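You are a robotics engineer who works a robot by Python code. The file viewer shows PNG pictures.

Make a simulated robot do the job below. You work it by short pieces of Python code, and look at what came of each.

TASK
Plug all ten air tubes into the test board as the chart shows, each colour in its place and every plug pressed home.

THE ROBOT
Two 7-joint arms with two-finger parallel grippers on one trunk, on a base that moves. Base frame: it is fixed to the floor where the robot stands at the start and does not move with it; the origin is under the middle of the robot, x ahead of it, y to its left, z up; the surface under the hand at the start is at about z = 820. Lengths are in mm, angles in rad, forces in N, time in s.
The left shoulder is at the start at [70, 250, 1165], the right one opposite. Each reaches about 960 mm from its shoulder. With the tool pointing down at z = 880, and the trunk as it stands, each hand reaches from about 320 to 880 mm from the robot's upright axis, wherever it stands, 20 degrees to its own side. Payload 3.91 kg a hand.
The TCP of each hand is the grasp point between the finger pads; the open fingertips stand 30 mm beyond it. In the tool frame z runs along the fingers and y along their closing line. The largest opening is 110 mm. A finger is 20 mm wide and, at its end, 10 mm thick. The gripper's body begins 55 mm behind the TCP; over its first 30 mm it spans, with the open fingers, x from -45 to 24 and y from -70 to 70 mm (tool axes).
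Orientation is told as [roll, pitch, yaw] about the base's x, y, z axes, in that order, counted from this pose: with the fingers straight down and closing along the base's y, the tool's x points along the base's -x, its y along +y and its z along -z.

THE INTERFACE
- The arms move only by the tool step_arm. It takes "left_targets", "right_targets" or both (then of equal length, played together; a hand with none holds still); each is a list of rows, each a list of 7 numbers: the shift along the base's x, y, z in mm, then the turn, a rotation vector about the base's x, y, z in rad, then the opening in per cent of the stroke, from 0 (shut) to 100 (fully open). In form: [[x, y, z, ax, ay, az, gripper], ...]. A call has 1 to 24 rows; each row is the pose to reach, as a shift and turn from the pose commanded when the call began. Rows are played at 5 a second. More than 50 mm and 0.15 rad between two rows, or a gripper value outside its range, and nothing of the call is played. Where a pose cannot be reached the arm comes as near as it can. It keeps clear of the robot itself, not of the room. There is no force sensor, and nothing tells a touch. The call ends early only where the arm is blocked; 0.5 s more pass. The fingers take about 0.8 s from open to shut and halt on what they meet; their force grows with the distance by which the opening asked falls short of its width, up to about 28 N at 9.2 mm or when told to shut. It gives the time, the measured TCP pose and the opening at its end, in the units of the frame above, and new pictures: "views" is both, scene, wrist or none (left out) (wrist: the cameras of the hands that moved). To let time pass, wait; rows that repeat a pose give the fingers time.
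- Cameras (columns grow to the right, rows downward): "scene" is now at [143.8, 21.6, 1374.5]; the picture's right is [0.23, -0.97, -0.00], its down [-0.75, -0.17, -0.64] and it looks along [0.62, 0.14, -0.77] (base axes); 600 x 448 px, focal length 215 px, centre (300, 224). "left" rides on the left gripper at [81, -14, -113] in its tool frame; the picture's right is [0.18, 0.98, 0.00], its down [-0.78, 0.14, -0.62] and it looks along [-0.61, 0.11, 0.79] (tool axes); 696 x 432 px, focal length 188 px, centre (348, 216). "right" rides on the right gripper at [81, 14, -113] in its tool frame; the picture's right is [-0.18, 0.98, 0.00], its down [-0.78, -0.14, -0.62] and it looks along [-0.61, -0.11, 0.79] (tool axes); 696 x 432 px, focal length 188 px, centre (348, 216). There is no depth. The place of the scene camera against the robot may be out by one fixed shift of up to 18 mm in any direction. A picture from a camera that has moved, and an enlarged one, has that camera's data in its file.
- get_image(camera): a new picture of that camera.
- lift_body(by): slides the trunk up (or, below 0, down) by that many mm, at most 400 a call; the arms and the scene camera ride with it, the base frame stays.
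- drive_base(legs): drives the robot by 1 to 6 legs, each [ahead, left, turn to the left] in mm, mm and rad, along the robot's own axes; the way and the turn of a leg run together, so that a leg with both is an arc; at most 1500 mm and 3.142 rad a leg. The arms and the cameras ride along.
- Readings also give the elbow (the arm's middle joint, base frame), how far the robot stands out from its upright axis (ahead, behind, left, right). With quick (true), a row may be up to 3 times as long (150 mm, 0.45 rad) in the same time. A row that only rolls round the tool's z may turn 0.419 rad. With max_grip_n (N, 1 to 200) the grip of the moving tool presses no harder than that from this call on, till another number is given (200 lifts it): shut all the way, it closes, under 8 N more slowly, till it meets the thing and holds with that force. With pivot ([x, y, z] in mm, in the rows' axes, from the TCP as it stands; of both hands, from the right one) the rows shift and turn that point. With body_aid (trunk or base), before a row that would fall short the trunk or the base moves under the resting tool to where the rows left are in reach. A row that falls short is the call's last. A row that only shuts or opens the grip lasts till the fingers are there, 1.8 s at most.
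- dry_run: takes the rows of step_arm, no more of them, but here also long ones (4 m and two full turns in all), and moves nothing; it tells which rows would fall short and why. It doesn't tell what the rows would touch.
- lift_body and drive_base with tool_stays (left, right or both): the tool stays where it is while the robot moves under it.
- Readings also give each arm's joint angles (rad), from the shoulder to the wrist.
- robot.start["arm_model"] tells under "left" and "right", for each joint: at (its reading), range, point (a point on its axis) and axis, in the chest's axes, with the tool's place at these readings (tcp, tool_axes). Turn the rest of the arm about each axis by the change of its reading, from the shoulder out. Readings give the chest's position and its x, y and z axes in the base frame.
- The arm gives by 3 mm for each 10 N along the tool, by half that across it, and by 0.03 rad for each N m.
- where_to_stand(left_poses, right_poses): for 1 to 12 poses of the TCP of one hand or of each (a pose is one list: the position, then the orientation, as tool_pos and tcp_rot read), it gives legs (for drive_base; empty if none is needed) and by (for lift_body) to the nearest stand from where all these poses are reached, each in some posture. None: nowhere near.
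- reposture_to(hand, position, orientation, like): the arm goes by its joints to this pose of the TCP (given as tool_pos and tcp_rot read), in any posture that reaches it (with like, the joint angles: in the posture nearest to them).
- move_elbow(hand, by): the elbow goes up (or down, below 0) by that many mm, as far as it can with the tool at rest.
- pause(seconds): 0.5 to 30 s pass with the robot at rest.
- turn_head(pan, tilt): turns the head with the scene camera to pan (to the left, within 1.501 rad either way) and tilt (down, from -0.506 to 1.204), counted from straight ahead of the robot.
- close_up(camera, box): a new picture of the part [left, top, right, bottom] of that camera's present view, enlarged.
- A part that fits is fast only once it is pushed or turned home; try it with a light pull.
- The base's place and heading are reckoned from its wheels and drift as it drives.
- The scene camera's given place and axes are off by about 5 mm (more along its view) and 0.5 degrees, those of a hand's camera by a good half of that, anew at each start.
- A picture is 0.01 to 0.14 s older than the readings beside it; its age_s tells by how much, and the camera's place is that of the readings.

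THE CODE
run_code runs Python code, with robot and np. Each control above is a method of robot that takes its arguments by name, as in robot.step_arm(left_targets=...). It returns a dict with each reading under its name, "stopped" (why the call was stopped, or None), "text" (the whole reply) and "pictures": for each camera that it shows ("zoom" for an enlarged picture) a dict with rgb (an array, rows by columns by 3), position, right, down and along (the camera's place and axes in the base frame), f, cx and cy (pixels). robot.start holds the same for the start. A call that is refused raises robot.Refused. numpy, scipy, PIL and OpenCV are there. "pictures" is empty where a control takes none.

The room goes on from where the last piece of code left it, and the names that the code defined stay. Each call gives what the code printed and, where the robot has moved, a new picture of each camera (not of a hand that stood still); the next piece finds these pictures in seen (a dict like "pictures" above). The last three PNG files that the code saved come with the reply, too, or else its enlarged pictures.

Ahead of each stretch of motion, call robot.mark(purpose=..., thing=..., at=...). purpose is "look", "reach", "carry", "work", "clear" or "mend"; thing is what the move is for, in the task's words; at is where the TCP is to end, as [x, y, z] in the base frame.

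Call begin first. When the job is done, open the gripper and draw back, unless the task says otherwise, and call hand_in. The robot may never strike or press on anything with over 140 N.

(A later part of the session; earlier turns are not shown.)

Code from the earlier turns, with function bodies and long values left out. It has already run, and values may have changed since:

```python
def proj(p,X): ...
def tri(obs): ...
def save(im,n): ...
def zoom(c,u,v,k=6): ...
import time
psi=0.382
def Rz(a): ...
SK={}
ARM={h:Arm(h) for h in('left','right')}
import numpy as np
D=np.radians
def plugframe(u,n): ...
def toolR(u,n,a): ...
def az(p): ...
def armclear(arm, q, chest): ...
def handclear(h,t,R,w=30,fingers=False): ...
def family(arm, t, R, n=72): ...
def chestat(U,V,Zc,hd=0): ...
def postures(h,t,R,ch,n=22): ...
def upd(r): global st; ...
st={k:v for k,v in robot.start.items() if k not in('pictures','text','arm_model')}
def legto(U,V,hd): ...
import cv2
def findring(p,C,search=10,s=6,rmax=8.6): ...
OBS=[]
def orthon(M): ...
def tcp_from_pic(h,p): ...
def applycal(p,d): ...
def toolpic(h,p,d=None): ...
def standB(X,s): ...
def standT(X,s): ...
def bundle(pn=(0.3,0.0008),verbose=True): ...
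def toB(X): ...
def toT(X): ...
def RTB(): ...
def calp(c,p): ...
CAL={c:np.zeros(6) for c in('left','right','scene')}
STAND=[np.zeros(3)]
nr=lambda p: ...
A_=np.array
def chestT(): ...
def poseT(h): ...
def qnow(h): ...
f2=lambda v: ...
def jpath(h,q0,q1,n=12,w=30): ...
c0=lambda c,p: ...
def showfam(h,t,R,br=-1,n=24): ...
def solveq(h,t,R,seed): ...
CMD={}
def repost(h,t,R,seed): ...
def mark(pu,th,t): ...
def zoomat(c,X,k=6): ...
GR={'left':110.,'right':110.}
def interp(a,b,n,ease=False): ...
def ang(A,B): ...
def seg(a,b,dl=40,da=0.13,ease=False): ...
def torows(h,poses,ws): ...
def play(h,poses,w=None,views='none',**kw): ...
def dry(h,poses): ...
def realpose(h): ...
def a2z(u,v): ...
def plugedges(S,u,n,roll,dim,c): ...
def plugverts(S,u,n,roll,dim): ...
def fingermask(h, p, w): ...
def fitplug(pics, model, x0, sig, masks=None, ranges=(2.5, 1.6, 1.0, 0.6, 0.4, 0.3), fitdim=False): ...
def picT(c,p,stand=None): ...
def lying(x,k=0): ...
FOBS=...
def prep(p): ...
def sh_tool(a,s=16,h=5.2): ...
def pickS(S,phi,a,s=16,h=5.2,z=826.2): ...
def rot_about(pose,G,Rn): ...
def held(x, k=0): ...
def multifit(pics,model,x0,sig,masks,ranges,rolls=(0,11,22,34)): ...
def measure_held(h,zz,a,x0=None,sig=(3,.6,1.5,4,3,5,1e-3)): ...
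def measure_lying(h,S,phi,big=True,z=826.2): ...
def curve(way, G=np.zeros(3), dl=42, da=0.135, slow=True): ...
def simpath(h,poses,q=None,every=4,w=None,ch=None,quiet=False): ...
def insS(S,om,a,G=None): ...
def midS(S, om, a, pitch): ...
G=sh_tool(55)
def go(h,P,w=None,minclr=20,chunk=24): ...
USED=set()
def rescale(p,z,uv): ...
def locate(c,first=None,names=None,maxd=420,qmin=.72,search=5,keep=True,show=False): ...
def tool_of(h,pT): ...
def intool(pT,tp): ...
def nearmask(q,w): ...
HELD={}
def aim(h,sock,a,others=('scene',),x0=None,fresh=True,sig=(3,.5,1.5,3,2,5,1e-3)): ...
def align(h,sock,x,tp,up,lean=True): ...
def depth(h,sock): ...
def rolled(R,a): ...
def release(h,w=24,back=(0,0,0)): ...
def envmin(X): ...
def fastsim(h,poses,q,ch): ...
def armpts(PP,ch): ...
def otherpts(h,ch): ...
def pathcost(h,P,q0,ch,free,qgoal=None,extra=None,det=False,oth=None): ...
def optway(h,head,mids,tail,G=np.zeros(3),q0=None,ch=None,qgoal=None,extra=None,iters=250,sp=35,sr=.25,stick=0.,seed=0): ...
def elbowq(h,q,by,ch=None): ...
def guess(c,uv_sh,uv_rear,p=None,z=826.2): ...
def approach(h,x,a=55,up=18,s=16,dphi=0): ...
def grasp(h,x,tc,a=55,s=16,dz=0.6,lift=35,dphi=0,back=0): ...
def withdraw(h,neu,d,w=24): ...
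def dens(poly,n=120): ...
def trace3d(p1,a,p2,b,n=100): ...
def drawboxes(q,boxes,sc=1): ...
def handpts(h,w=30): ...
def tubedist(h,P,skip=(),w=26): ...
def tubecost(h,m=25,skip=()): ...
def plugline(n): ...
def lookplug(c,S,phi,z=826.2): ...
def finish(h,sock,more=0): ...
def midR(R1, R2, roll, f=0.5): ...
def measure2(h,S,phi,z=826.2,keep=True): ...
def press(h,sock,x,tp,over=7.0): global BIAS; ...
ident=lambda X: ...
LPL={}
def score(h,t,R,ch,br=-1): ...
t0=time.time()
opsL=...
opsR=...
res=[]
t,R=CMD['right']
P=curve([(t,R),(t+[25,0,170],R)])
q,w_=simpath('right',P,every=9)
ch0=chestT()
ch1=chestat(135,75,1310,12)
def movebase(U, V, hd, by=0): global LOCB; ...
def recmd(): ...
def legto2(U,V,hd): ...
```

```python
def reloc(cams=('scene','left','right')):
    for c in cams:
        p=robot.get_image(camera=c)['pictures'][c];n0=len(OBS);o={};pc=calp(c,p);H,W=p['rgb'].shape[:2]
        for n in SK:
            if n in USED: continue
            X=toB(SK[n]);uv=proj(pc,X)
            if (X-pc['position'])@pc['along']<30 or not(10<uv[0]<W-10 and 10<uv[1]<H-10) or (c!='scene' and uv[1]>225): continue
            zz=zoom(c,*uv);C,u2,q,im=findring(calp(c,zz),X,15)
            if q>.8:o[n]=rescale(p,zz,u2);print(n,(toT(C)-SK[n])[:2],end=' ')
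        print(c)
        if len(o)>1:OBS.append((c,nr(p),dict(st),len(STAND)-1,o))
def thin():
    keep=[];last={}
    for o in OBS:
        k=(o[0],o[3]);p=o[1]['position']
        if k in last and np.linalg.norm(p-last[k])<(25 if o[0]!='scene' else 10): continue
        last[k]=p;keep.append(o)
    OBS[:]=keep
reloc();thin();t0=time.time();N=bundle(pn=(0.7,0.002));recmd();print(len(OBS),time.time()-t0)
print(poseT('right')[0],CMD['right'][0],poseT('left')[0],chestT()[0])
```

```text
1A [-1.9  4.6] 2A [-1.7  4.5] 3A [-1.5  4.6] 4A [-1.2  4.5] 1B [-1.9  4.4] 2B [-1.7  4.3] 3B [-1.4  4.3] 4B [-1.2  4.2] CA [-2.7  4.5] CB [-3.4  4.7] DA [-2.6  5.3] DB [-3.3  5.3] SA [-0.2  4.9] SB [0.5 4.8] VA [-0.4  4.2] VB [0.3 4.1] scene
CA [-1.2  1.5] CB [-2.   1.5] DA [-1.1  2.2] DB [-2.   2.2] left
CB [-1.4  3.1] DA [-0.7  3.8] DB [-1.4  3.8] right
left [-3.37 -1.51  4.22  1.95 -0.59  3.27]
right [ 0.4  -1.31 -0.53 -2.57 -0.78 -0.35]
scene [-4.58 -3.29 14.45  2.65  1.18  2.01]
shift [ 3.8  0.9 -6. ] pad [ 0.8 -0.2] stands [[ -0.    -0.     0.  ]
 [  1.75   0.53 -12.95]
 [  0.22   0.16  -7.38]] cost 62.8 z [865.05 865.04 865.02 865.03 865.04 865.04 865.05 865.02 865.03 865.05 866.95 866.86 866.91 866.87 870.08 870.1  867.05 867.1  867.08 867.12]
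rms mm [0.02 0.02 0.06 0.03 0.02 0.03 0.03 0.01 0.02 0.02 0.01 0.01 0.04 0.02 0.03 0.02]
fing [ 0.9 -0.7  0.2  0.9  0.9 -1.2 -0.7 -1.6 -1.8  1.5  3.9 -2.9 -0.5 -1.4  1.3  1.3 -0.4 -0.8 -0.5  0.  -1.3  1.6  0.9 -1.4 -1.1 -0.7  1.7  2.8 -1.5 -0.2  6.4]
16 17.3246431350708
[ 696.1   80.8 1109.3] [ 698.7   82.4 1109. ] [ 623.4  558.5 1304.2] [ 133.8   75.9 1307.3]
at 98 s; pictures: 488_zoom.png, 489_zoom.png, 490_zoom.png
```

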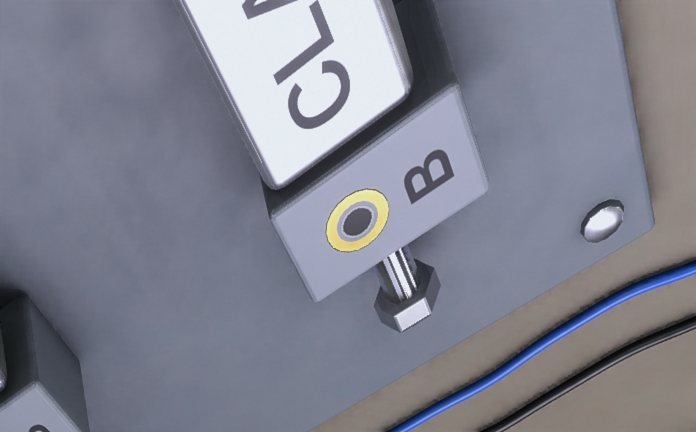

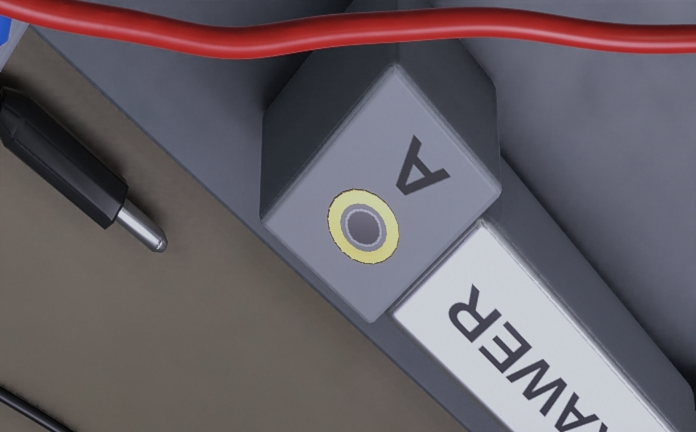

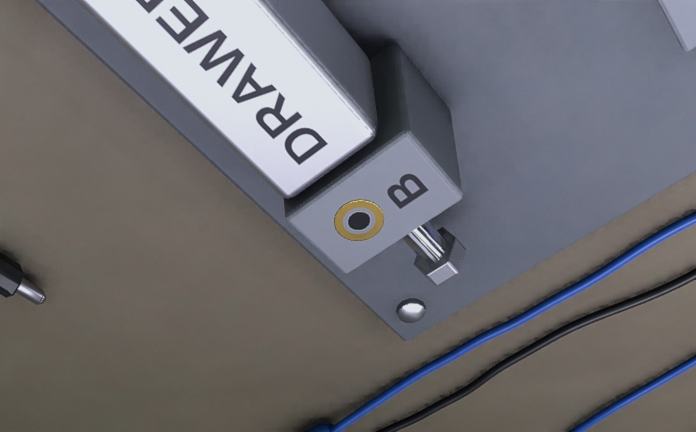

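```python
xb=LPL['b1f'];g=approach('left',xb,55,110)
showfam('left',*g);print();showfam('left',*insS(SK['CA'],70,55));print();showfam('left',*midS([760,400,1400],30,55,-15))
```

```text
-180 mg 0.07 clr 42 chart [ 0.7  -0.04 -0.04  1.07  0.18 -0.82  2.93] [ 414.  375. 1014.]
45 mg 0.14 clr 191 table [ 1.59  0.3  -2.42  1.07  0.3  -0.29 -1.14] [ 501.  517. 1301.]
60 mg 0.40 clr 191 table [ 1.49  0.38 -2.16  1.07  0.47 -0.35 -1.54] [ 484.  543. 1266.]
75 mg 0.68 clr 190 table [ 1.36  0.44 -1.88  1.07  0.55 -0.41 -1.87] [ 466.  558. 1226.]
90 mg 0.86 clr 190 table [ 1.22  0.46 -1.59  1.07  0.57 -0.49 -2.14] [ 449.  562. 1182.]
105 mg 0.63 clr 187 chart [ 1.08  0.44 -1.3   1.07  0.55 -0.56 -2.37] [ 434.  553. 1139.]
120 mg 0.41 clr 172 chart [ 0.95  0.39 -1.02  1.07  0.5  -0.63 -2.59] [ 422.  533. 1098.]
135 mg 0.21 clr 153 chart [ 0.85  0.31 -0.76  1.07  0.44 -0.69 -2.79] [ 413.  503. 1063.]
150 mg 0.02 clr 125 chart [ 0.77  0.21 -0.51  1.07  0.36 -0.74 -2.98] [ 409.  465. 1037.]

60 mg 0.34 clr 90 chart [ 1.54  0.14 -2.22  1.39  2.46 -0.67 -1.47] [ 526.  455. 1282.]
75 mg 0.58 clr 80 chart [ 1.4   0.22 -1.99  1.39  2.14 -0.8  -1.3 ] [ 509.  482. 1231.]
90 mg 0.67 clr 69 chart [ 1.24  0.27 -1.75  1.39  1.88 -0.96 -1.21] [ 487.  495. 1176.]
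105 mg 0.67 clr 57 chart [ 1.07  0.27 -1.5   1.39  1.67 -1.13 -1.17] [ 462.  493. 1121.]
120 mg 0.64 clr 46 chart [ 0.91  0.24 -1.25  1.39  1.47 -1.3  -1.17] [ 435.  475. 1070.]
135 mg 0.53 clr 32 chart [ 0.76  0.17 -1.01  1.39  1.28 -1.47 -1.2 ] [ 408.  443. 1026.]
150 mg 0.37 clr 10 chart [ 0.63  0.07 -0.79  1.39  1.09 -1.63 -1.27] [383. 399. 993.]

30 mg 0.06 clr 334 chart [ 2.7   0.3  -2.5   1.97  1.11 -1.04 -1.15] [ 298.  473. 1651.]
45 mg 0.27 clr 333 chart [ 2.55  0.45 -2.29  1.97  1.03 -1.24 -1.27] [ 322.  535. 1605.]
60 mg 0.53 clr 318 chart [ 2.35  0.57 -2.04  1.97  0.93 -1.42 -1.39] [ 350.  582. 1545.]
75 mg 0.41 clr 302 chart [ 2.11  0.63 -1.74  1.97  0.8  -1.59 -1.54] [ 381.  610. 1476.]
90 mg 0.26 clr 285 chart [ 1.85  0.64 -1.43  1.97  0.65 -1.74 -1.71] [ 411.  618. 1401.]
105 mg 0.14 clr 266 chart [ 1.6   0.58 -1.13  1.97  0.47 -1.86 -1.9 ] [ 439.  604. 1327.]
120 mg 0.06 clr 238 chart [ 1.4   0.46 -0.88  1.97  0.27 -1.95 -2.13] [ 463.  571. 1258.]
135 mg 0.03 clr 191 chart [ 1.24  0.31 -0.66  1.97  0.04 -1.98 -2.37] [ 482.  520. 1198.]
150 mg 0.05 clr 123 chart [ 1.12  0.13 -0.48  1.97 -0.19 -1.96 -2.61] [ 494.  454. 1152.]
165 mg 0.11 clr 47 chart [ 1.04 -0.06 -0.32  1.97 -0.41 -1.9  -2.84] [ 498.  379. 1123.]
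at 98 s; pictures: none, as the robot has not moved
```

```python
seed=[1.39,0.43,-1.94,1.07,0.53,-0.40,-1.8];q1,e=solveq('left',*g,seed);jpath('left',qnow('left'),q1,6,110)
mark('reach','blue tube',g[0]-[0,0,110]);repost('left',*g,seed)
P=curve([CMD['left'],approach('left',xb,55,22)]);go('left',P,np.maximum(26,np.linspace(110,-10,len(P)+1)[1:]))
x,tp,zz=measure2('left',xb,xb[3])
```

```text
[ 619.  557. 1306.] [ 0.  0. -1.] 299 chart [ 316.  695. 1335.] (318.1, 'fing:chart')
[ 691.  434. 1252.] [ 0.03 -0.53 -0.85] 287 chart [ 355.  674. 1320.] (282.2, 'fing:chart')
[ 767.  347. 1229.] [ 0.18 -0.85 -0.5 ] 269 wall [ 391.  649. 1301.] (241.4, 'fing:wall')
[ 860.  325. 1187.] [ 0.52 -0.82 -0.24] 240 wall [ 422.  621. 1280.] (131.1, 'fing:wall')
[ 932.  363. 1089.] [ 0.82 -0.49 -0.29] 227 wall [ 449.  589. 1257.] (66.4, 'fing:wall')
[932. 430. 956.] [ 0.82 -0.   -0.57] 187 table [ 470.  555. 1233.] (97.1, 'fing:wall')
like [ 1.39  0.43 -1.94  1.07  0.53 -0.4  -1.8 ] got [ 1.39  0.44 -1.94  1.09  0.5  -0.42 -1.78] t 102.9
t=104.0 left at [933.2 431.  868.9] err [0.9 0.5 0.5] 0.007 w 25.7 q [ 1.21  0.35 -1.86  0.87  0.34 -0.31 -1.72] elb [ 467.  525. 1170.] 
   predicted [ 1.21  0.34 -1.87  0.84  0.35 -0.29 -1.72]
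left sockets [] corr [0. 0. 0. 0. 0. 0.] res 
plug [967.44 431.18 826.2   -0.29  -0.05  -0.47] [0.1] 0.52 free z 828.4 true-cmd [ 0.5  1.4 -0.8]
at 104 s; pictures: scene, left, fit.png
```

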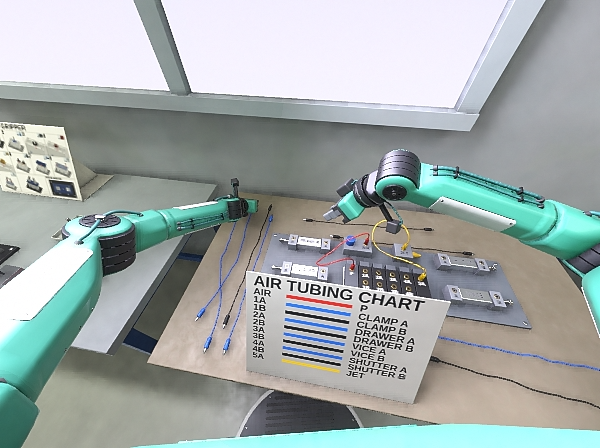

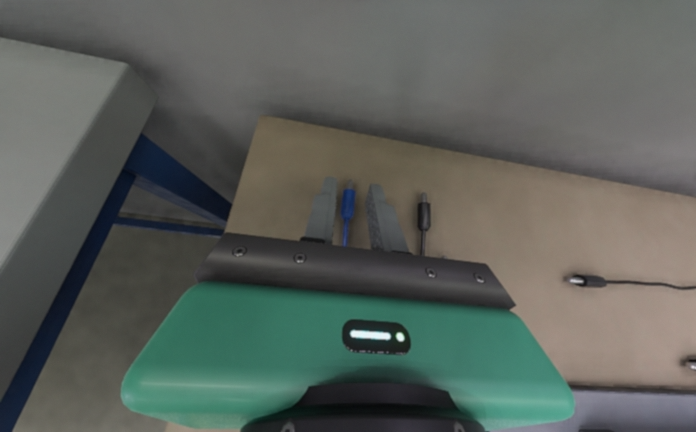

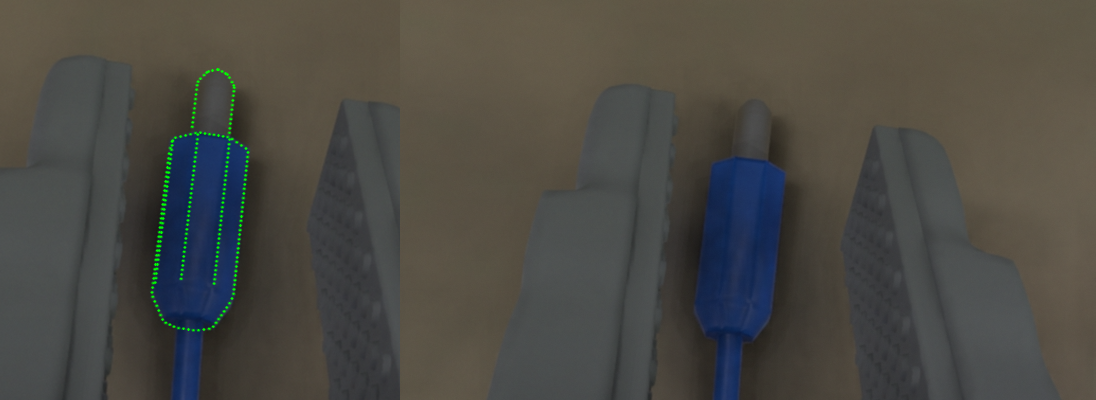

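```python
FOBS+=[('left',nr(zz),-1,25.7,A_([274,91.]),None,None,None),('left',nr(zz),1,25.7,A_([475,125.]),A_([441,245.]),None,None)]
N=bundle(pn=(0.7,0.002),verbose=False);print(f2(CAL['left']*[1,1,1,1e3,1e3,1e3]),CAL['pad'])
x,tp,zz=measure2('left',x,x[3])
im=grasp('left',x,tp[0],dz=0.5);save(im,'fit.png')
t,R=CMD['left']
hang=midS([750,420,1410],50,55,-10)
Pg=optway('left',[(t,R),(t+[-15,0,50],R)],[midS([850,425,1130],10,55,0)],[hang],G=G,iters=60,sp=15,stick=.1);simpath('left',Pg);print(dry('left',Pg))
```

```text
[-3.37 -1.6   4.14  2.   -0.6   3.11] [ 0.9 -0.1]
left sockets [] corr [0. 0. 0. 0. 0. 0.] res 
plug [967.51 431.35 826.2   -0.28  -0.05  -0.44] [0.1] 0.52 free z 828.6 true-cmd [ 0.5  1.5 -0.8]
t=105.5 left at [932.2 431.2 846.1] err [-0.   1.2 -0.8] 0.005 w 11.7 q [ 1.17  0.32 -1.84  0.8   0.3  -0.28 -1.71] elb [ 469.  513. 1150.] 
held [-0.3   0.2   0.11 55.35 -0.05  1.65 55.  ] [0.06] 0.58
rows 17 cost 8.85 margin 0.24(j6) arm 96 hand 9 self 231 other 225 step 0.17 min|q6| 0.31 err 0.003 qend [ 2.25  0.47 -1.91  1.79  1.06 -1.77 -1.35] elbow [ 392.  554. 1534.]
  vias [array([ 847.,  425., 1132.])]
3 [893. 426. 972.] [ 1.46  0.48 -1.97  1.26  0.67 -0.62 -1.78] elb [ 462.  574. 1260.] 200 chart (155.2, 'body:table') 
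7 [ 839.  416. 1124.] [ 1.75  0.53 -1.92  1.48  1.16 -1.1  -1.85] elb [ 450.  588. 1366.] 256 chart (203.5, 'cam:wall') 
11 [ 780.  404. 1275.] [ 2.02  0.54 -1.91  1.7   1.14 -1.45 -1.55] elb [ 421.  585. 1454.] 289 chart (260.9, 'body:wall') 
15 [ 730.  392. 1410.] [ 2.23  0.48 -1.91  1.79  1.07 -1.74 -1.36] elb [ 395.  557. 1527.] 305 chart (309.7, 'body:wall') 
16 [ 726.  391. 1424.] [ 2.25  0.47 -1.91  1.79  1.06 -1.77 -1.35] elb [ 392.  554. 1534.] 306 chart (313.9, 'body:wall') 
worst arm 96 table hand 40 body:table margin 0.24 step 0.17
every row is in reach
at 106 s; pictures: scene, left, fit.png
```

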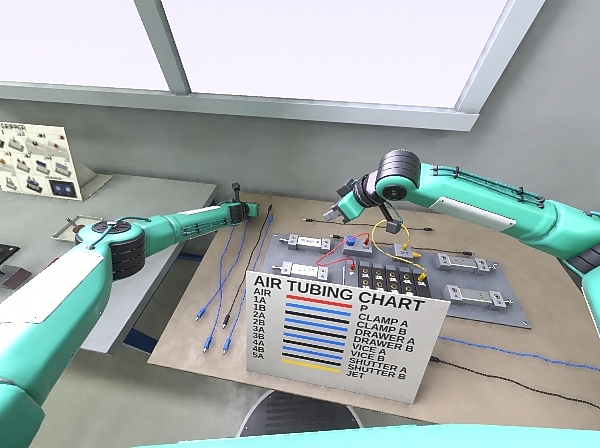

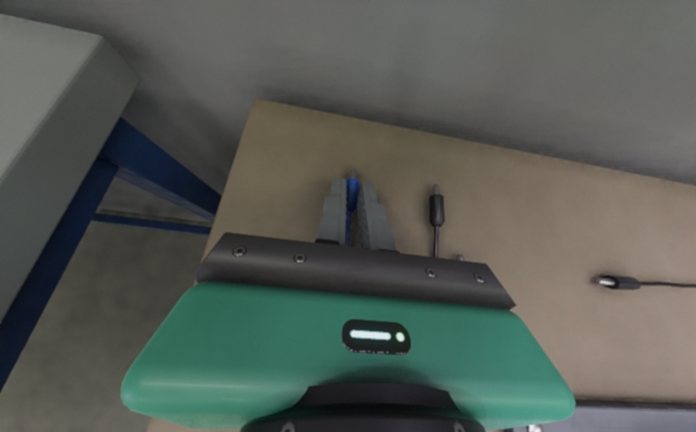

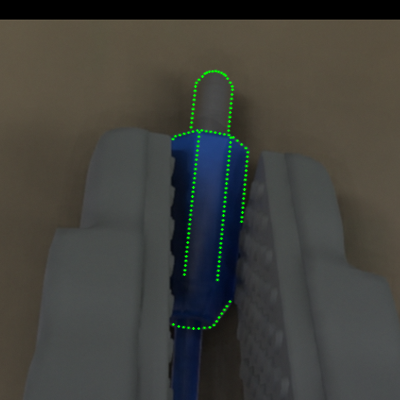

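```python
Pg=curve([(t,R),(t+[-15,0,50],R),midS([847,425,1130],10,55,0),hang],G,dl=32)
mark('carry','blue tube',hang[0]);go('left',Pg)
p1=robot.get_image(camera='scene')['pictures']['scene']
z1=zoomat('scene',[700,370,980],3);z2=zoomat('right',[700,370,980],3);save(np.hstack([z1['rgb'][:432],z2['rgb']]),'g.png')
```

```text
t=110.2 left at [ 724.8  390.1 1424.4] err [-0.9 -0.9  0.6] 0.002 w 11.7 q [ 2.12  0.5  -1.74  1.8   0.95 -1.89 -1.42] elb [ 408.  567. 1493.] 
   predicted [ 2.06  0.51 -1.66  1.79  0.89 -1.92 -1.46]
at 110 s; pictures: scene, left, g.png
```

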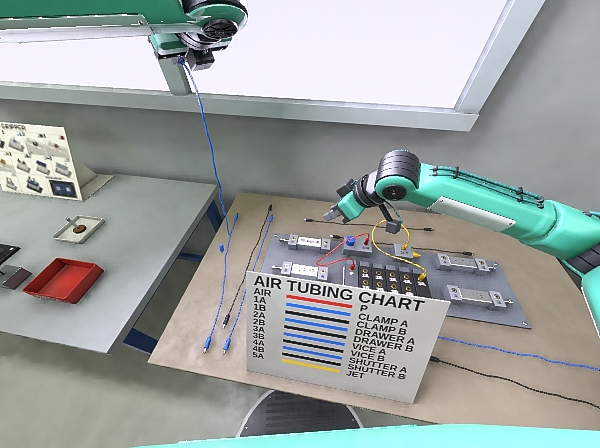

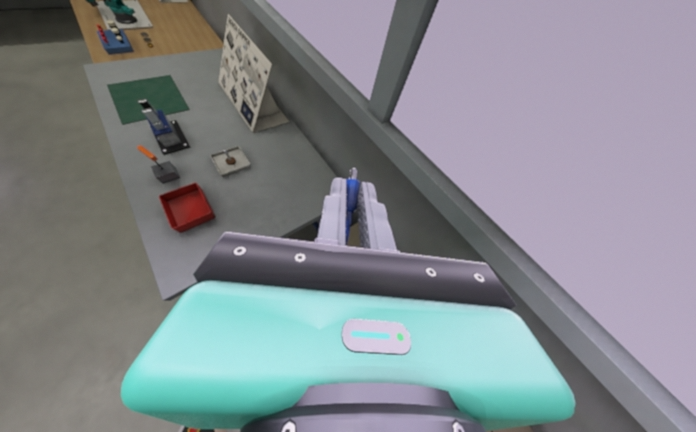

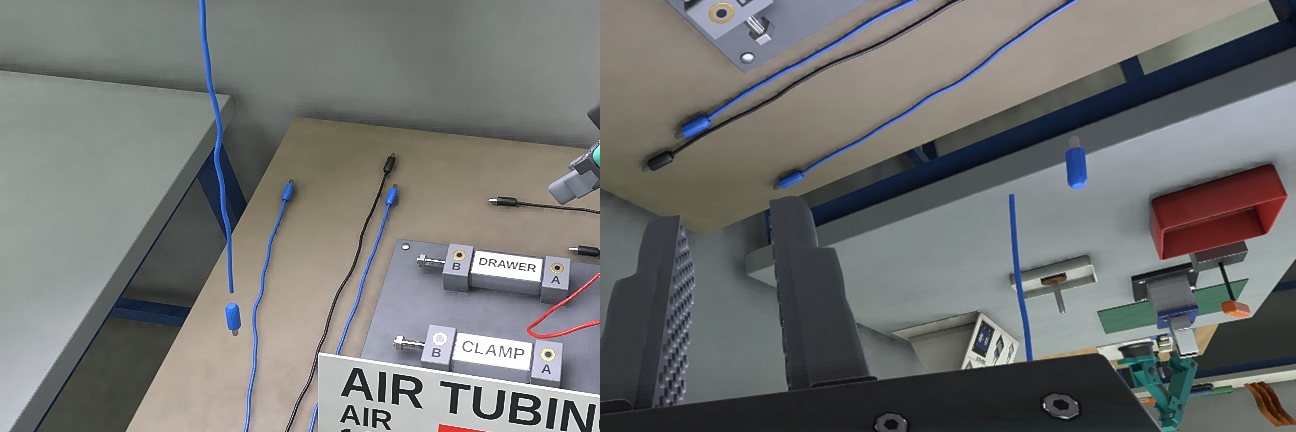

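```python
ims=[]
for i in range(6):
    r=upd(robot.pause(seconds=0.8));z2=zoomat('right',[700,370,980],2.5);ims.append(cv2.resize(z2['rgb'][:330,150:696],None,fx=.45,fy=.45,interpolation=cv2.INTER_AREA));print(st['time_s'],z2['age_s'],end='; ')
save(np.hstack(ims),'g.png')
```

```text
113.5 0.104; 114.5 0.105; 115.5 0.106; 116.4 0.107; 117.4 0.108; 118.3 0.099;
at 118 s; pictures: scene, g.png
```

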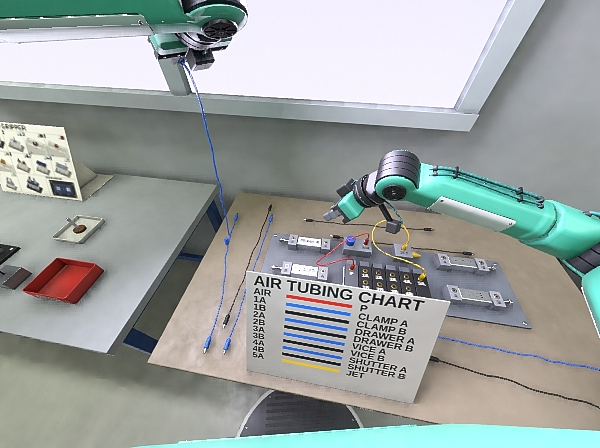

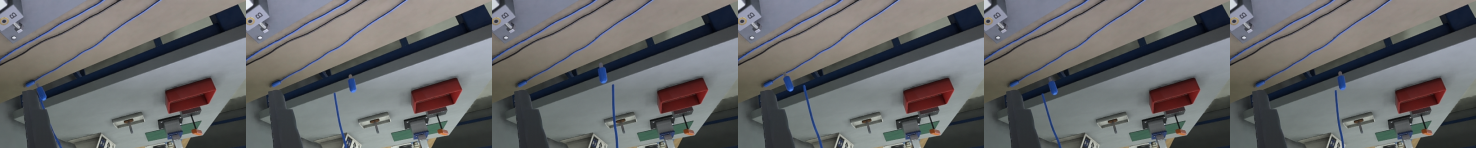

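```python
def blueblob(p,near,rad):
    im=p['rgb'].astype(int);m=((im[...,2]-im[...,0]>45)&(im[...,2]>85)).astype(np.uint8)
    pm=p['f']/((near-p['position'])@p['along']);k=max(3,int(7*pm));o=cv2.morphologyEx(m,cv2.MORPH_OPEN,cv2.getStructuringElement(cv2.MORPH_ELLIPSE,(k,k)))
    n,l,s,c=cv2.connectedComponentsWithStats(o);u0=proj(p,near)
    c=[(s[i,4],c[i]+.5) for i in range(1,n) if np.linalg.norm(c[i]-u0)<rad*pm and s[i,4]>60*pm*pm]
    return max(c,key=lambda v:v[0])[1] if c else None
C0=np.array([700,370,960.]);tr=[]
uvs={c:proj(picT(c,robot.get_image(camera=c)['pictures'][c]),C0) for c in('scene','right')}
def box(c,k):
    W,H=(600,448) if c=='scene' else (696,432);u,v=uvs[c];w,h=W/k,H/k;l=min(max(u-w/2,0),W-w);t=min(max(v-h/2,0),H-h);return [l,t,l+w,t+h]
for i in range(14):
    c=('scene','right')[i%2];r=robot.close_up(camera=c,box=box(c,4 if c=='scene' else 3))
    if i==0:print({k:v for k,v in r.items() if k!='pictures'})
    z_=r['pictures']['zoom'];p=picT(c,z_);tr.append((c,p,blueblob(p,C0,130),r.get('time_s'),z_['age_s']));print(c,tr[-1][2:],end=' | ')
save(np.vstack([np.hstack([cv2.resize(t_[1]['rgb'],(200,140),interpolation=cv2.INTER_AREA) for t_ in tr[j::2]]) for j in(0,1)]),'g.png')
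```

```text
{'stopped': None, 'text': '4.00 times; it has an f, cx and cy of its own', '4.00 times; it has an f, cx and cy of its own': ''}
scene (array([294.5, 257.1]), None, 0.114) | right (array([395.4, 191.8]), None, 0.103) | scene (array([257.2, 261.2]), None, 0.107) | right (array([402.6, 199.3]), None, 0.109) | scene (array([253.3, 257. ]), None, 0.093) | right (array([383.8, 205.5]), None, 0.105) | scene (array([270., 240.]), None, 0.1) | right (array([347.6, 209.2]), None, 0.112) | scene (array([309.3, 215.6]), None, 0.083) | right (array([298.5, 211.9]), None, 0.084) | scene (array([339.7, 201.2]), None, 0.099) | right (array([272.7, 211.3]), None, 0.101) | scene (array([358.3, 198.3]), None, 0.105) | right (array([269.1, 207.6]), None, 0.107) |
at 122 s; pictures: g.png
```

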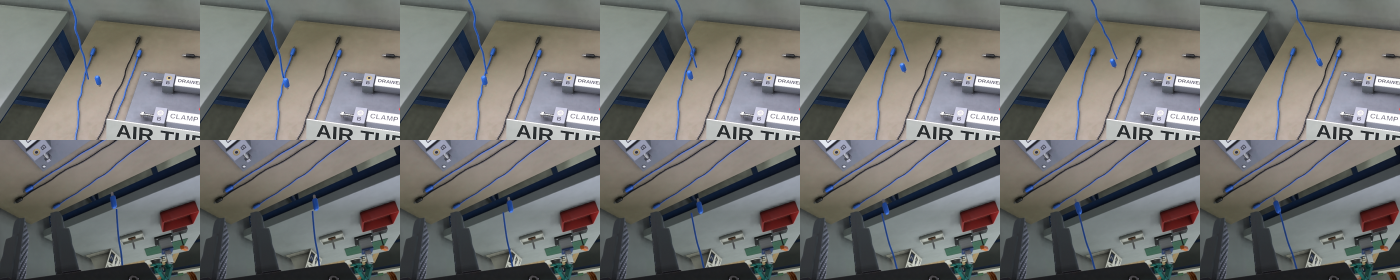

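```python
XX=[]
for i in range(1,13):
    X,res=tri([(tr[i][1],tr[i][2]),(tr[i-1][1],(tr[i-1][2]+tr[i+1][2])/2)]);XX.append(X);print(X,res[0])
for z_,U,V in((834,700,400),(834,760,400),(834,740,440),(880,720,400)):
    for om in(-110,-90,-130):
        g=insS([U,V,z_],om,55);print(z_,U,V,om,handclear('right',*g,40),tubedist('right',[g]).round(0),[(round(p[0]),round(p[2],2),round(p[3])) for p in postures('right',*g,chestT(),24) if p[1]==-1 and p[3]>10])
```

```text
[667.7 381.  950.4] [-0.9  1.4]
[667.4 397.9 945.5] [0.1 0.6]
[666.  397.9 949.6] [-0.6  1. ]
[672.1 403.1 945.8] [-0.1 -0.9]
[678.8 397.8 948.6] [ 0. -0.]
[690.9 396.  945.5] [-0.  -0.4]
[701.9 382.1 949.3] [-0.5  0.8]
[717.  370.2 949.2] [0.  1.1]
[731.8 362.5 945.5] [ 0.6 -1. ]
[738.3 350.6 948.3] [0.  0.1]
[744.9 344.8 946.1] [ 1.  -1.7]
[743.5 335.4 949.9] [ 0.  -0.6]
834 700 400 -110 (41.4, 'cam:clamp') [105.] [(45, np.float64(0.12), 57), (60, np.float64(0.29), 58), (75, np.float64(0.37), 53), (90, np.float64(0.42), 25)]
834 700 400 -90 (40.6, 'cam:clamp') [94.] [(45, np.float64(0.12), 82), (60, np.float64(0.31), 79), (75, np.float64(0.37), 62), (90, np.float64(0.42), 26)]
834 700 400 -130 (58.6, 'cam:rodc') [153.] [(45, np.float64(0.11), 30), (60, np.float64(0.23), 31), (75, np.float64(0.31), 30), (90, np.float64(0.37), 22)]
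834 760 400 -110 (46.6, 'cam:clamp') [111.] [(45, np.float64(0.12), 84), (60, np.float64(0.28), 80), (75, np.float64(0.34), 58), (90, np.float64(0.38), 25)]
834 760 400 -90 (36.2, 'cam:drawer') [116.] [(45, np.float64(0.01), 91), (60, np.float64(0.27), 77), (75, np.float64(0.32), 52), (90, np.float64(0.35), 24)]
834 760 400 -130 (44.7, 'cam:rodc') [137.] [(45, np.float64(0.11), 64), (60, np.float64(0.24), 63), (75, np.float64(0.3), 55), (90, np.float64(0.35), 23)]
834 740 440 -110 (55.5, 'cam:rodc') [145.] [(45, np.float64(0.11), 65), (60, np.float64(0.18), 62), (75, np.float64(0.24), 51), (90, np.float64(0.28), 19)]
834 740 440 -90 (48.5, 'cam:rodd') [142.] [(45, np.float64(0.03), 71), (60, np.float64(0.17), 64), (75, np.float64(0.22), 44), (90, np.float64(0.25), 18)]
834 740 440 -130 (62.5, 'cam:rodc') [180.] [(45, np.float64(0.05), 46), (60, np.float64(0.14), 44), (75, np.float64(0.2), 37), (90, np.float64(0.24), 17)]
880 720 400 -110 (82.9, 'cam:clamp') [118.] [(45, np.float64(0.16), 83), (60, np.float64(0.32), 83), (75, np.float64(0.4), 78), (90, np.float64(0.44), 47)]
880 720 400 -90 (84.0, 'cam:drawer') [117.] [(45, np.float64(0.15), 110), (60, np.float64(0.33), 106), (75, np.float64(0.4), 84), (90, np.float64(0.44), 47)]
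880 720 400 -130 (92.1, 'cam:rodc') [155.] [(45, np.float64(0.16), 58), (60, np.float64(0.27), 56), (75, np.float64(0.34), 52), (90, np.float64(0.39), 45)]
at 122 s; pictures: none, as the robot has not moved
```

```python
def play2(PL_,PR_,wl=None,wr=None):
    n=max(len(PL_),len(PR_));ex=lambda P,h:list(P)+[P[-1] if P else CMD[h]]*(n-len(P))
    Ps={'left':ex(PL_,'left'),'right':ex(PR_,'right')};W={}
    for h,w in(('left',wl),('right',wr)):
        W[h]=[GR[h]]*n if w is None else ([w]*n if np.isscalar(w) else list(w)+[w[-1]]*(n-len(w)))
    nch=int(np.ceil(n/24));sz=int(np.ceil(n/nch))
    for i in range(0,n,sz):
        r=upd(robot.step_arm(**{h+'_targets':torows(h,Ps[h][i:i+sz],W[h][i:i+sz]) for h in Ps},views='none'))
        for h in Ps:
            j=min(i+sz,n)-1;CMD[h]=(Ps[h][j][0].copy(),Ps[h][j][1].copy());GR[h]=W[h][j];t,R=poseT(h);e=t-CMD[h][0];ea=ang(R,CMD[h][1])
            print(f"t={st['time_s']} {h} at",t,'err',e,round(ea,3),'w',st[h+'_gripper_width'],'q',f2(qnow(h)),'elb',toT(np.array(st[h+'_elbow'])).round(0))
            if r.get('stopped') or np.linalg.norm(e)>12 or ea>0.08: raise RuntimeError('short: '+r['text'])
gS=insS([740,402,834],-108,55);pre=(gS[0]+az(-108)*45+[0,0,45],gS[1])
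print(f2(qnow('right')),toT(np.array(st['right_elbow'])))
for by in(0,70,120):
    q0=elbowq('right',qnow('right'),by) if by else qnow('right')
    PR_=curve([CMD['right'],(np.array([720,280,1030.]),pre[1]),pre,gS]);pathcost('right',PR_,q0,chestT(),(PR_[0][0],PR_[-1][0]),det=True,oth=otherpts('right',chestT()))
print(tubedist('right',PR_).min())
```

```text
[ 1.18  0.83 -1.23  2.11  1.15 -1.18  0.37] [ 571.4 -375.9 1205.1]
rows 12 cost 38.79 margin 0.40(j2) arm -38 hand 19 self 163 other 196 step 0.13 min|q6| 0.79 err 0.003 qend [ 1.01 -0.   -1.44  1.05  1.   -0.79  0.03] elbow [ 579.  -64. 1097.]
rows 12 cost 12.42 margin 0.40(j2) arm 4 hand 19 self 177 other 196 step 0.13 min|q6| 0.66 err 0.003 qend [ 1.14 -0.   -1.68  1.05  1.16 -0.66  0.13] elbow [ 602.  -59. 1140.]
rows 12 cost 6.71 margin 0.38(j2) arm 32 hand 19 self 182 other 196 step 0.13 min|q6| 0.57 err 0.001 qend [ 1.23 -0.02 -1.85  1.05  1.27 -0.57  0.19] elbow [ 612.  -50. 1170.]
84.49775106781604
at 122 s; pictures: none, as the robot has not moved
```

```python
q0=elbowq('right',qnow('right'),175);pathcost('right',PR_,q0,chestT(),(PR_[0][0],PR_[-1][0]),det=True);print(f2(q0))
mark('reach','blue tube',gS[0])
r=upd(robot.move_elbow(hand='right',by=175));print(f2(qnow('right')),toT(np.array(st['right_elbow'])))
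wait=(gS[0]+az(-108)*110+[0,0,125],gS[1])
PR_=curve([CMD['right'],wait],dl=25);pathcost('right',PR_,qnow('right'),chestT(),(PR_[0][0],PR_[-1][0]),det=True);print(tubedist('right',PR_).min())
t,R=CMD['left'];d=np.array([35,33,0.])
PL_=[(t+d*i/6+[0,0,-90*min(1,i/6)],R) for i in range(1,7)]+[(t+d+[0,0,-90-1.3*i],R) for i in range(1,9)]
play2(PL_,PR_,None,40)
r=upd(robot.pause(seconds=1.5))
z1=zoomat('scene',[740,402,860],5);z2=zoomat('right',[740,402,860],3);save(np.hstack([z1['rgb'][:432],z2['rgb']]),'g.png')
```

```text
rows 12 cost 5.88 margin 0.35(j2) arm 60 hand 19 self 182 other 999 step 0.13 min|q6| 0.47 err 0.002 qend [ 1.32 -0.05 -2.02  1.05  1.4  -0.47  0.24] elbow [ 618.  -36. 1201.]
[ 1.85  0.81 -2.02  2.11  1.26 -0.72  0.58]
[ 1.85  0.81 -2.02  2.11  1.27 -0.72  0.58] [ 583.5 -363.5 1379.1]
rows 11 cost 3.56 margin 0.45(j4) arm 93 hand 35 self 244 other 999 step 0.06 min|q6| 0.59 err 0.003 qend [ 1.58  0.27 -2.    1.64  1.21 -0.59  0.56] elbow [ 651. -162. 1302.]
88.6999900901515
t=127.7 left at [ 761.3  423.6 1322.8] err [ 0.6 -0.4 -0.6] 0.005 w 11.7 q [ 2.03  0.53 -1.9   1.8   0.84 -1.74 -1.3 ] elb [ 420.  585. 1461.]
t=127.7 right at [697.8 276.6 993.8] err [-2.  -1.5 -0. ] 0.009 w 39.8 q [ 1.57  0.29 -1.99  1.67  1.17 -0.6   0.59] elb [ 652. -169. 1301.]
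at 129 s; pictures: scene, right, left, g.png
```

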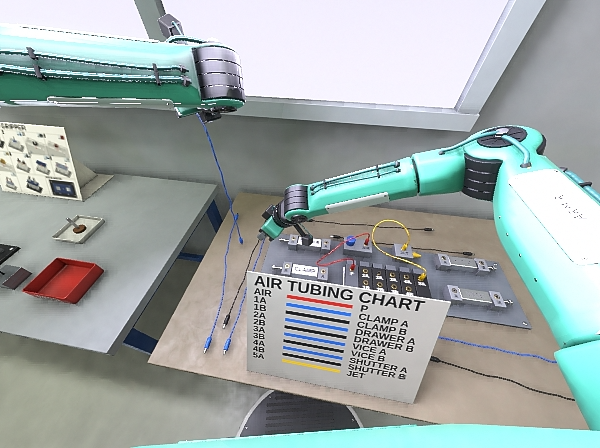

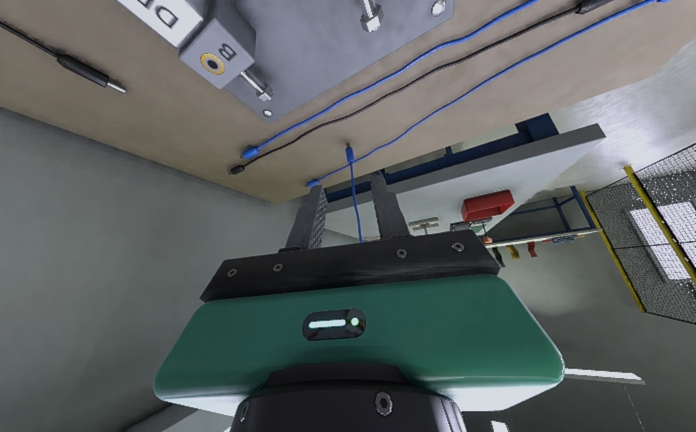

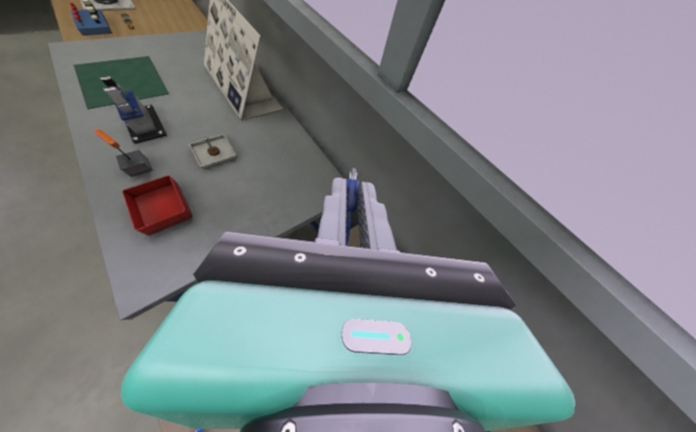

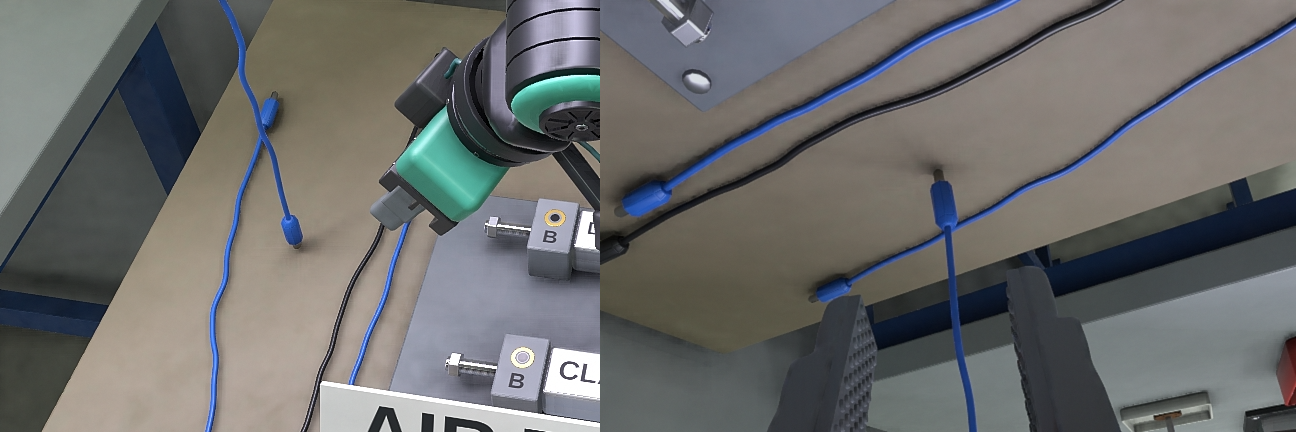

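```python
def standing(x,k=0):
    u=np.array([np.tan(D(x[3])),np.tan(D(x[4])),-1.]);u,n=plugframe(u,az(-108));return np.array(x[:3]),u,n,D(x[5])
def measure_standing(h,S0,x0=None,big=True):
    z1=zoomat('scene',S0+[0,0,8]);z2=zoomat(h,S0+[0,0,8]);p1=locate('scene',keep=False)(z1);fr=locate(h,keep=False);p2=fr(z2);tp=tool_of(h,p2)
    if x0 is None:
        a,b=blueblob(p1,S0,45),blueblob(p2,S0,45);X,res=tri([(p1,a),(p2,b)]);print('blob',X,res);x0=[X[0],X[1],X[2]-13,0,0,10]
    ms=[nearmask(intool(p1,tp),GR[h]),fingermask(h,z2,GR[h])]
    x,rms,im=fitplug([p1,p2],standing,x0,[4,4,4,15,15,1],ms,ranges=(4,3,2,1.5) if big else (2,1.5))
    x,rms,im,q=multifit([p1,p2],standing,x,[4,4,4,10,10,5],ms,(1.5,1,.7,.5,.3))
    print('standing',f2(x),f2(rms),round(q,2),'true-cmd',tp[0]-CMD[h][0]);save(im,'fit.png');return x,tp
xs,tp=measure_standing('right',np.array([740,402,834.]))
```

```text
scene sockets ['1A', '2A', '3A', '4A', '1B', '2B', '3B', '4B', 'CA', 'CB', 'DA', 'DB', 'SA', 'SB', 'VA', 'VB'] corr [ 0.53 -0.45  0.46 -0.2   0.79  0.09] res [0.2 0.2 0.1 0.1 0.1 0.2 0.1 0.2 0.2 0.2 0.3 0.2 0.2 0.2 0.2 0. ]
right sockets ['DB'] corr [ 0.69 -0.17  0.35 -0.11  0.87  0.63] res [0.1]
blob [743.4 410.5 847.9] [array([ 0. , -0.3]), array([ 0.4, -0.7])]
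standing [745.1  412.11 833.68   4.15   3.64  26.58] [0.1  0.05] 1.15 true-cmd [-2.1 -1.3  0. ]
at 129 s; pictures: fit.png
```

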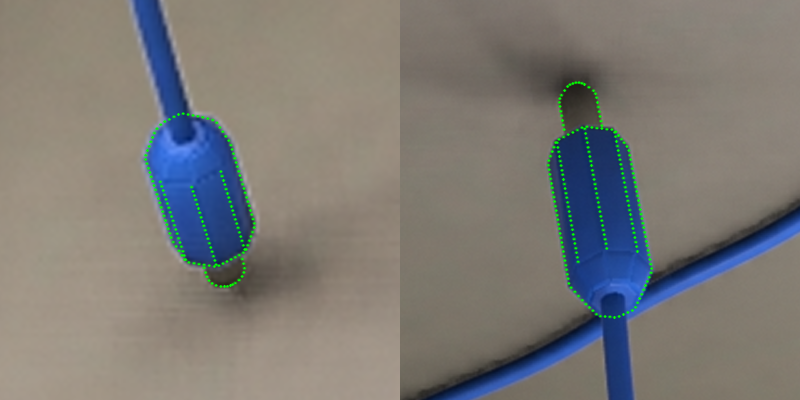

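```python
def standpose(xs,om,a=55,deep=1.2):
    S,u,_,_=standing(xs);u,n=plugframe(u,az(om));R=toolR(u,n,D(a));return S-n*deep-R@sh_tool(a),R,n,u
tg,Rg,n_,u_=standpose(xs,-108);tg=tg-(tp[0]-CMD['right'][0])*.7
PR_=curve([CMD['right'],(tg+n_*35-u_*22,Rg),(tg,Rg)],dl=30);pathcost('right',PR_,qnow('right'),chestT(),(PR_[0][0],PR_[-1][0]),det=True)
go('right',PR_,np.linspace(40,28,len(PR_)))
xs2,tp=measure_standing('right',xs[:3],xs,False)
tg,Rg,n_,u_=standpose(xs2,-108);d=tg-tp[0];print('to go: along',d@u_,'normal',d@n_,'side',d@Rg[:,1])
```

```text
rows 8 cost 2.75 margin 0.34(j2) arm 56 hand 13 self 179 other 999 step 0.11 min|q6| 0.38 err 0.003 qend [ 1.31 -0.06 -2.04  1.05  1.22 -0.38  0.39] elbow [ 616.  -32. 1197.]
t=132.3 right at [735.7 390.8 865.5] err [-2.6 -2.  -1.3] 0.007 w 28.3 q [ 1.31 -0.04 -2.03  1.09  1.16 -0.4   0.43] elb [ 615.  -41. 1196.] 
   predicted [ 1.31 -0.06 -2.04  1.05  1.23 -0.38  0.38]
scene sockets ['1A', '2A', '3A', '4A', '1B', '2B', '3B', '4B', 'CA', 'CB', 'DA', 'DB'] corr [ 0.07 -0.29  0.41  0.07  1.15 -0.16] res [0.2 0.1 0.1 0.2 0.2 0.1 0.1 0.2 0.2 0.2 0.3 0.2]
right sockets [] corr [0. 0. 0. 0. 0. 0.] res 
standing [745.36 410.02 834.56   2.83   1.    25.95] [0.35 0.06] 0.76 true-cmd [-1.7 -2.   1.3]
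to go: along -0.6560813256363891 normal -0.8974719993706676 side -1.0063786880088248
at 132 s; pictures: scene, right, fit.png
```

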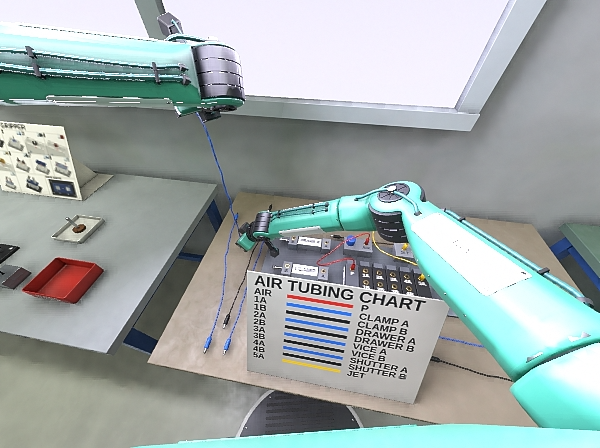

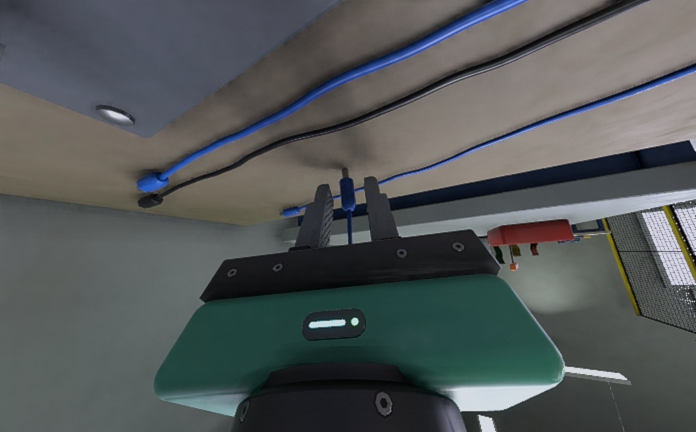

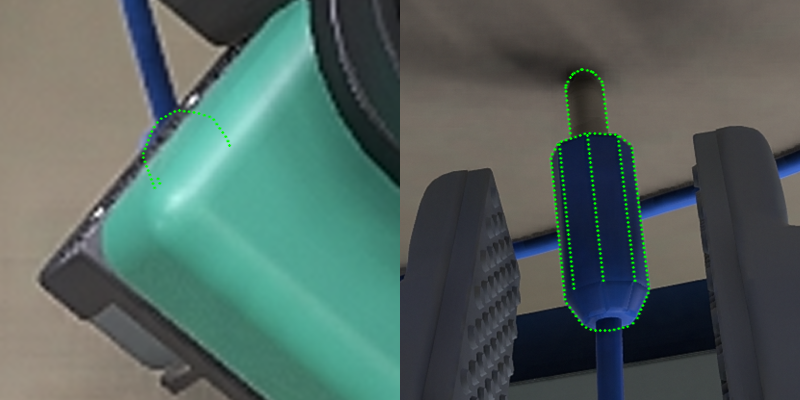

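```python
t,R=CMD['right'];t=t+[0.4,1.0,0.2];play('right',[(t,R),(t,R)],[28,0])
zg=zoom('right',348,195);xh,im=measure_held('right',zg,55,[0,0,1.0,55,0,0,55],(3,.6,.8,1.5,3,5,1e-3));HELD['right']=xh;save(im,'fit.png')
def handspheres(t,R): return t+np.array([[0,0,15],[0,0,-25],[0,35,-78],[0,-35,-78],[0,0,-135],[85,0,-125],[-30,0,-78]])@R.T,np.array([25,25,38,38,50,28,25])
def check2(PL_,PR_,ql=None,qr=None,ch=None):
    ch=ch or chestT();n=max(len(PL_),len(PR_));PL_=list(PL_)+[PL_[-1]]*(n-len(PL_));PR_=list(PR_)+[PR_[-1]]*(n-len(PR_));S={}
    for h,P,q in(('left',PL_,ql),('right',PR_,qr)):
        q=qnow(h) if q is None else q;print(h,end=' ');pathcost(h,P,q,ch,(P[0][0],P[-1][0]),det=True);Q,PP,_=fastsim(h,P,q,ch);X,r=armpts(PP,ch)
        S[h]=[(np.vstack([X[i],handspheres(*P[i])[0]]),np.r_[r,handspheres(*P[i])[1]]) for i in range(n)]
    d=[(np.linalg.norm(a[0][:,None]-b[0],axis=-1)-a[1][:,None]-b[1]).min() for a,b in zip(S['left'],S['right'])]
    rear=held([0,0,0,55,0,0,55]);rear=rear[0]-28*rear[1]
    sp=[np.linalg.norm(a[0]+a[1]@rear-b[0]-b[1]@rear) for a,b in zip(PL_,PR_)]
    print('arms apart',round(min(d)),'span',np.round(sp).astype(int),'tubes',tubedist('left',PL_).min().round(),tubedist('right',PR_).min().round())
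S1_=SK['1A'];hov=insS(S1_+[0,0,22],-105,55)
PR_=curve([(t,R),(t+[0,-8,60],R),insS([715,250,1010],-106,55),insS([685,10,1020],-105,55),(hov[0]+[0,-4,50],hov[1]),hov],G,dl=36)
PL_=curve([CMD['left'],midS([760,440,1250],60,55,30),midS([710,300,1170],70,55,75),insS([680,200,1120],70,55)],G,dl=30,da=.1)
print(len(PL_),len(PR_));check2(PL_,[CMD['right']]*2+PR_)
```

```text
t=133.0 right at [736.2 392.1 867.3] err [-2.5 -1.7  0.3] 0.006 w 11.4 q [ 1.31 -0.05 -2.03  1.08  1.18 -0.41  0.42] elb [ 617.  -37. 1199.] 
held [ 1.27 -0.19  1.81 53.58 -0.5  20.5  55.  ] [0.06] 0.6
21 21
left rows 23 cost 5.52 margin 0.26(j6) arm 225 hand 136 self 259 other 999 step 0.08 min|q6| 1.39 err 0.003 qend [ 1.47  0.5  -1.42  1.55  2.02 -1.39 -1.11] elbow [ 462.  580. 1275.]
right rows 23 cost 10.16 margin 0.31(j3) arm 54 hand 16 self 180 other 999 step 0.11 min|q6| 0.35 err 0.003 qend [ 1.57  1.08 -2.25  1.98  1.4  -0.35 -0.21] elbow [ 524. -447. 1296.]
arms apart 162 span [442 438 416 384 346 314 290 272 262 259 262 266 271 275 280 286 289 293 299 309 321 334 341] tubes 201.0 27.0
at 133 s; pictures: scene, right, fit.png
```

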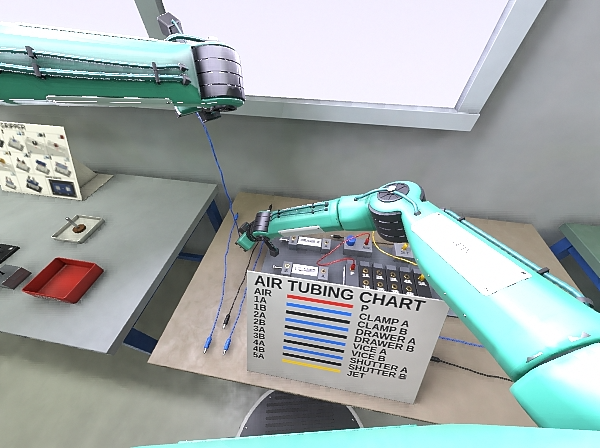

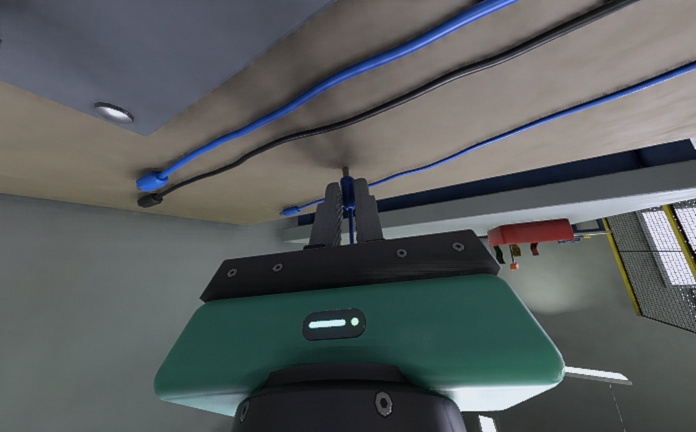

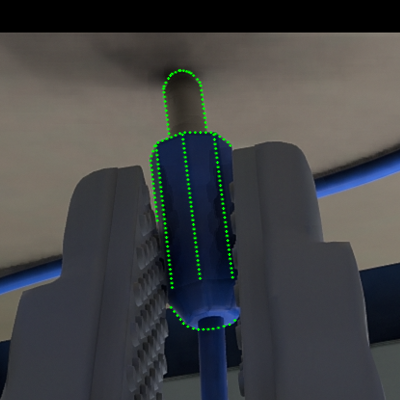

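```python
mark('carry','blue tube',insS(S1_,-105,55)[0])
print(robot.dry_run(left_targets=torows('left',PL_,[0]*len(PL_)),right_targets=torows('right',PR_,[0]*len(PR_)))['text'])
play2(PL_,PR_)
x,tp,im,zr=aim('right','1A',55,others=('scene','left'));save(im,'fit.png');z_=zoomat('scene',[690,80,980],2.6);save(z_['rgb'],'g.png')
```

```text
every row is in reach
t=138.4 left at [ 686.9  220.1 1153.6] err [ 0.   1.1 -1.2] 0.004 w 11.7 q [ 1.48  0.5  -1.43  1.56  2.04 -1.39 -1.11] elb [ 456.  582. 1278.]
t=138.4 right at [668.9 -70.7 922.4] err [-3.3 -2.6  0.5] 0.004 w 11.4 q [ 1.5   1.12 -2.15  2.01  1.36 -0.41 -0.2 ] elb [ 511. -458. 1282.]
right sockets ['1A', '2A', '3A', '1B', '2B', '3B', 'CA'] corr [-0.68 -0.5   0.64  1.22 -0.15 -0.59] res [0.2 0.5 0.1 0.2 0.4 0.2 0.2]
scene sockets ['1B', '2B', '3B', '4B', 'CA', 'CB', 'DA', 'DB', 'VA', 'VB'] corr [ 0.21 -0.36  0.51 -0.02  0.98 -0.15] res [0.2 0.3 0.2 0.3 0.3 0.1 0.3 0.3 0.2 0.2]
left sockets ['1B', '3B', 'DA'] corr [ 0.05  0.24 -0.13 -0.49 -0.33  0.62] res [0.2 0.1 0.1]
held [ 1.49 -0.21  0.91 56.27 -0.58 20.77 55.  ] [0.06 0.14 0.25] 1.26
tip-socket [-3.14 -3.04  7.35] lean deg [0.81 0.86] true-cmd [-3.3  -2.17  0.71] [-3.81  1.37 -2.51]
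at 138 s; pictures: scene, right, left, fit.png, g.png
```

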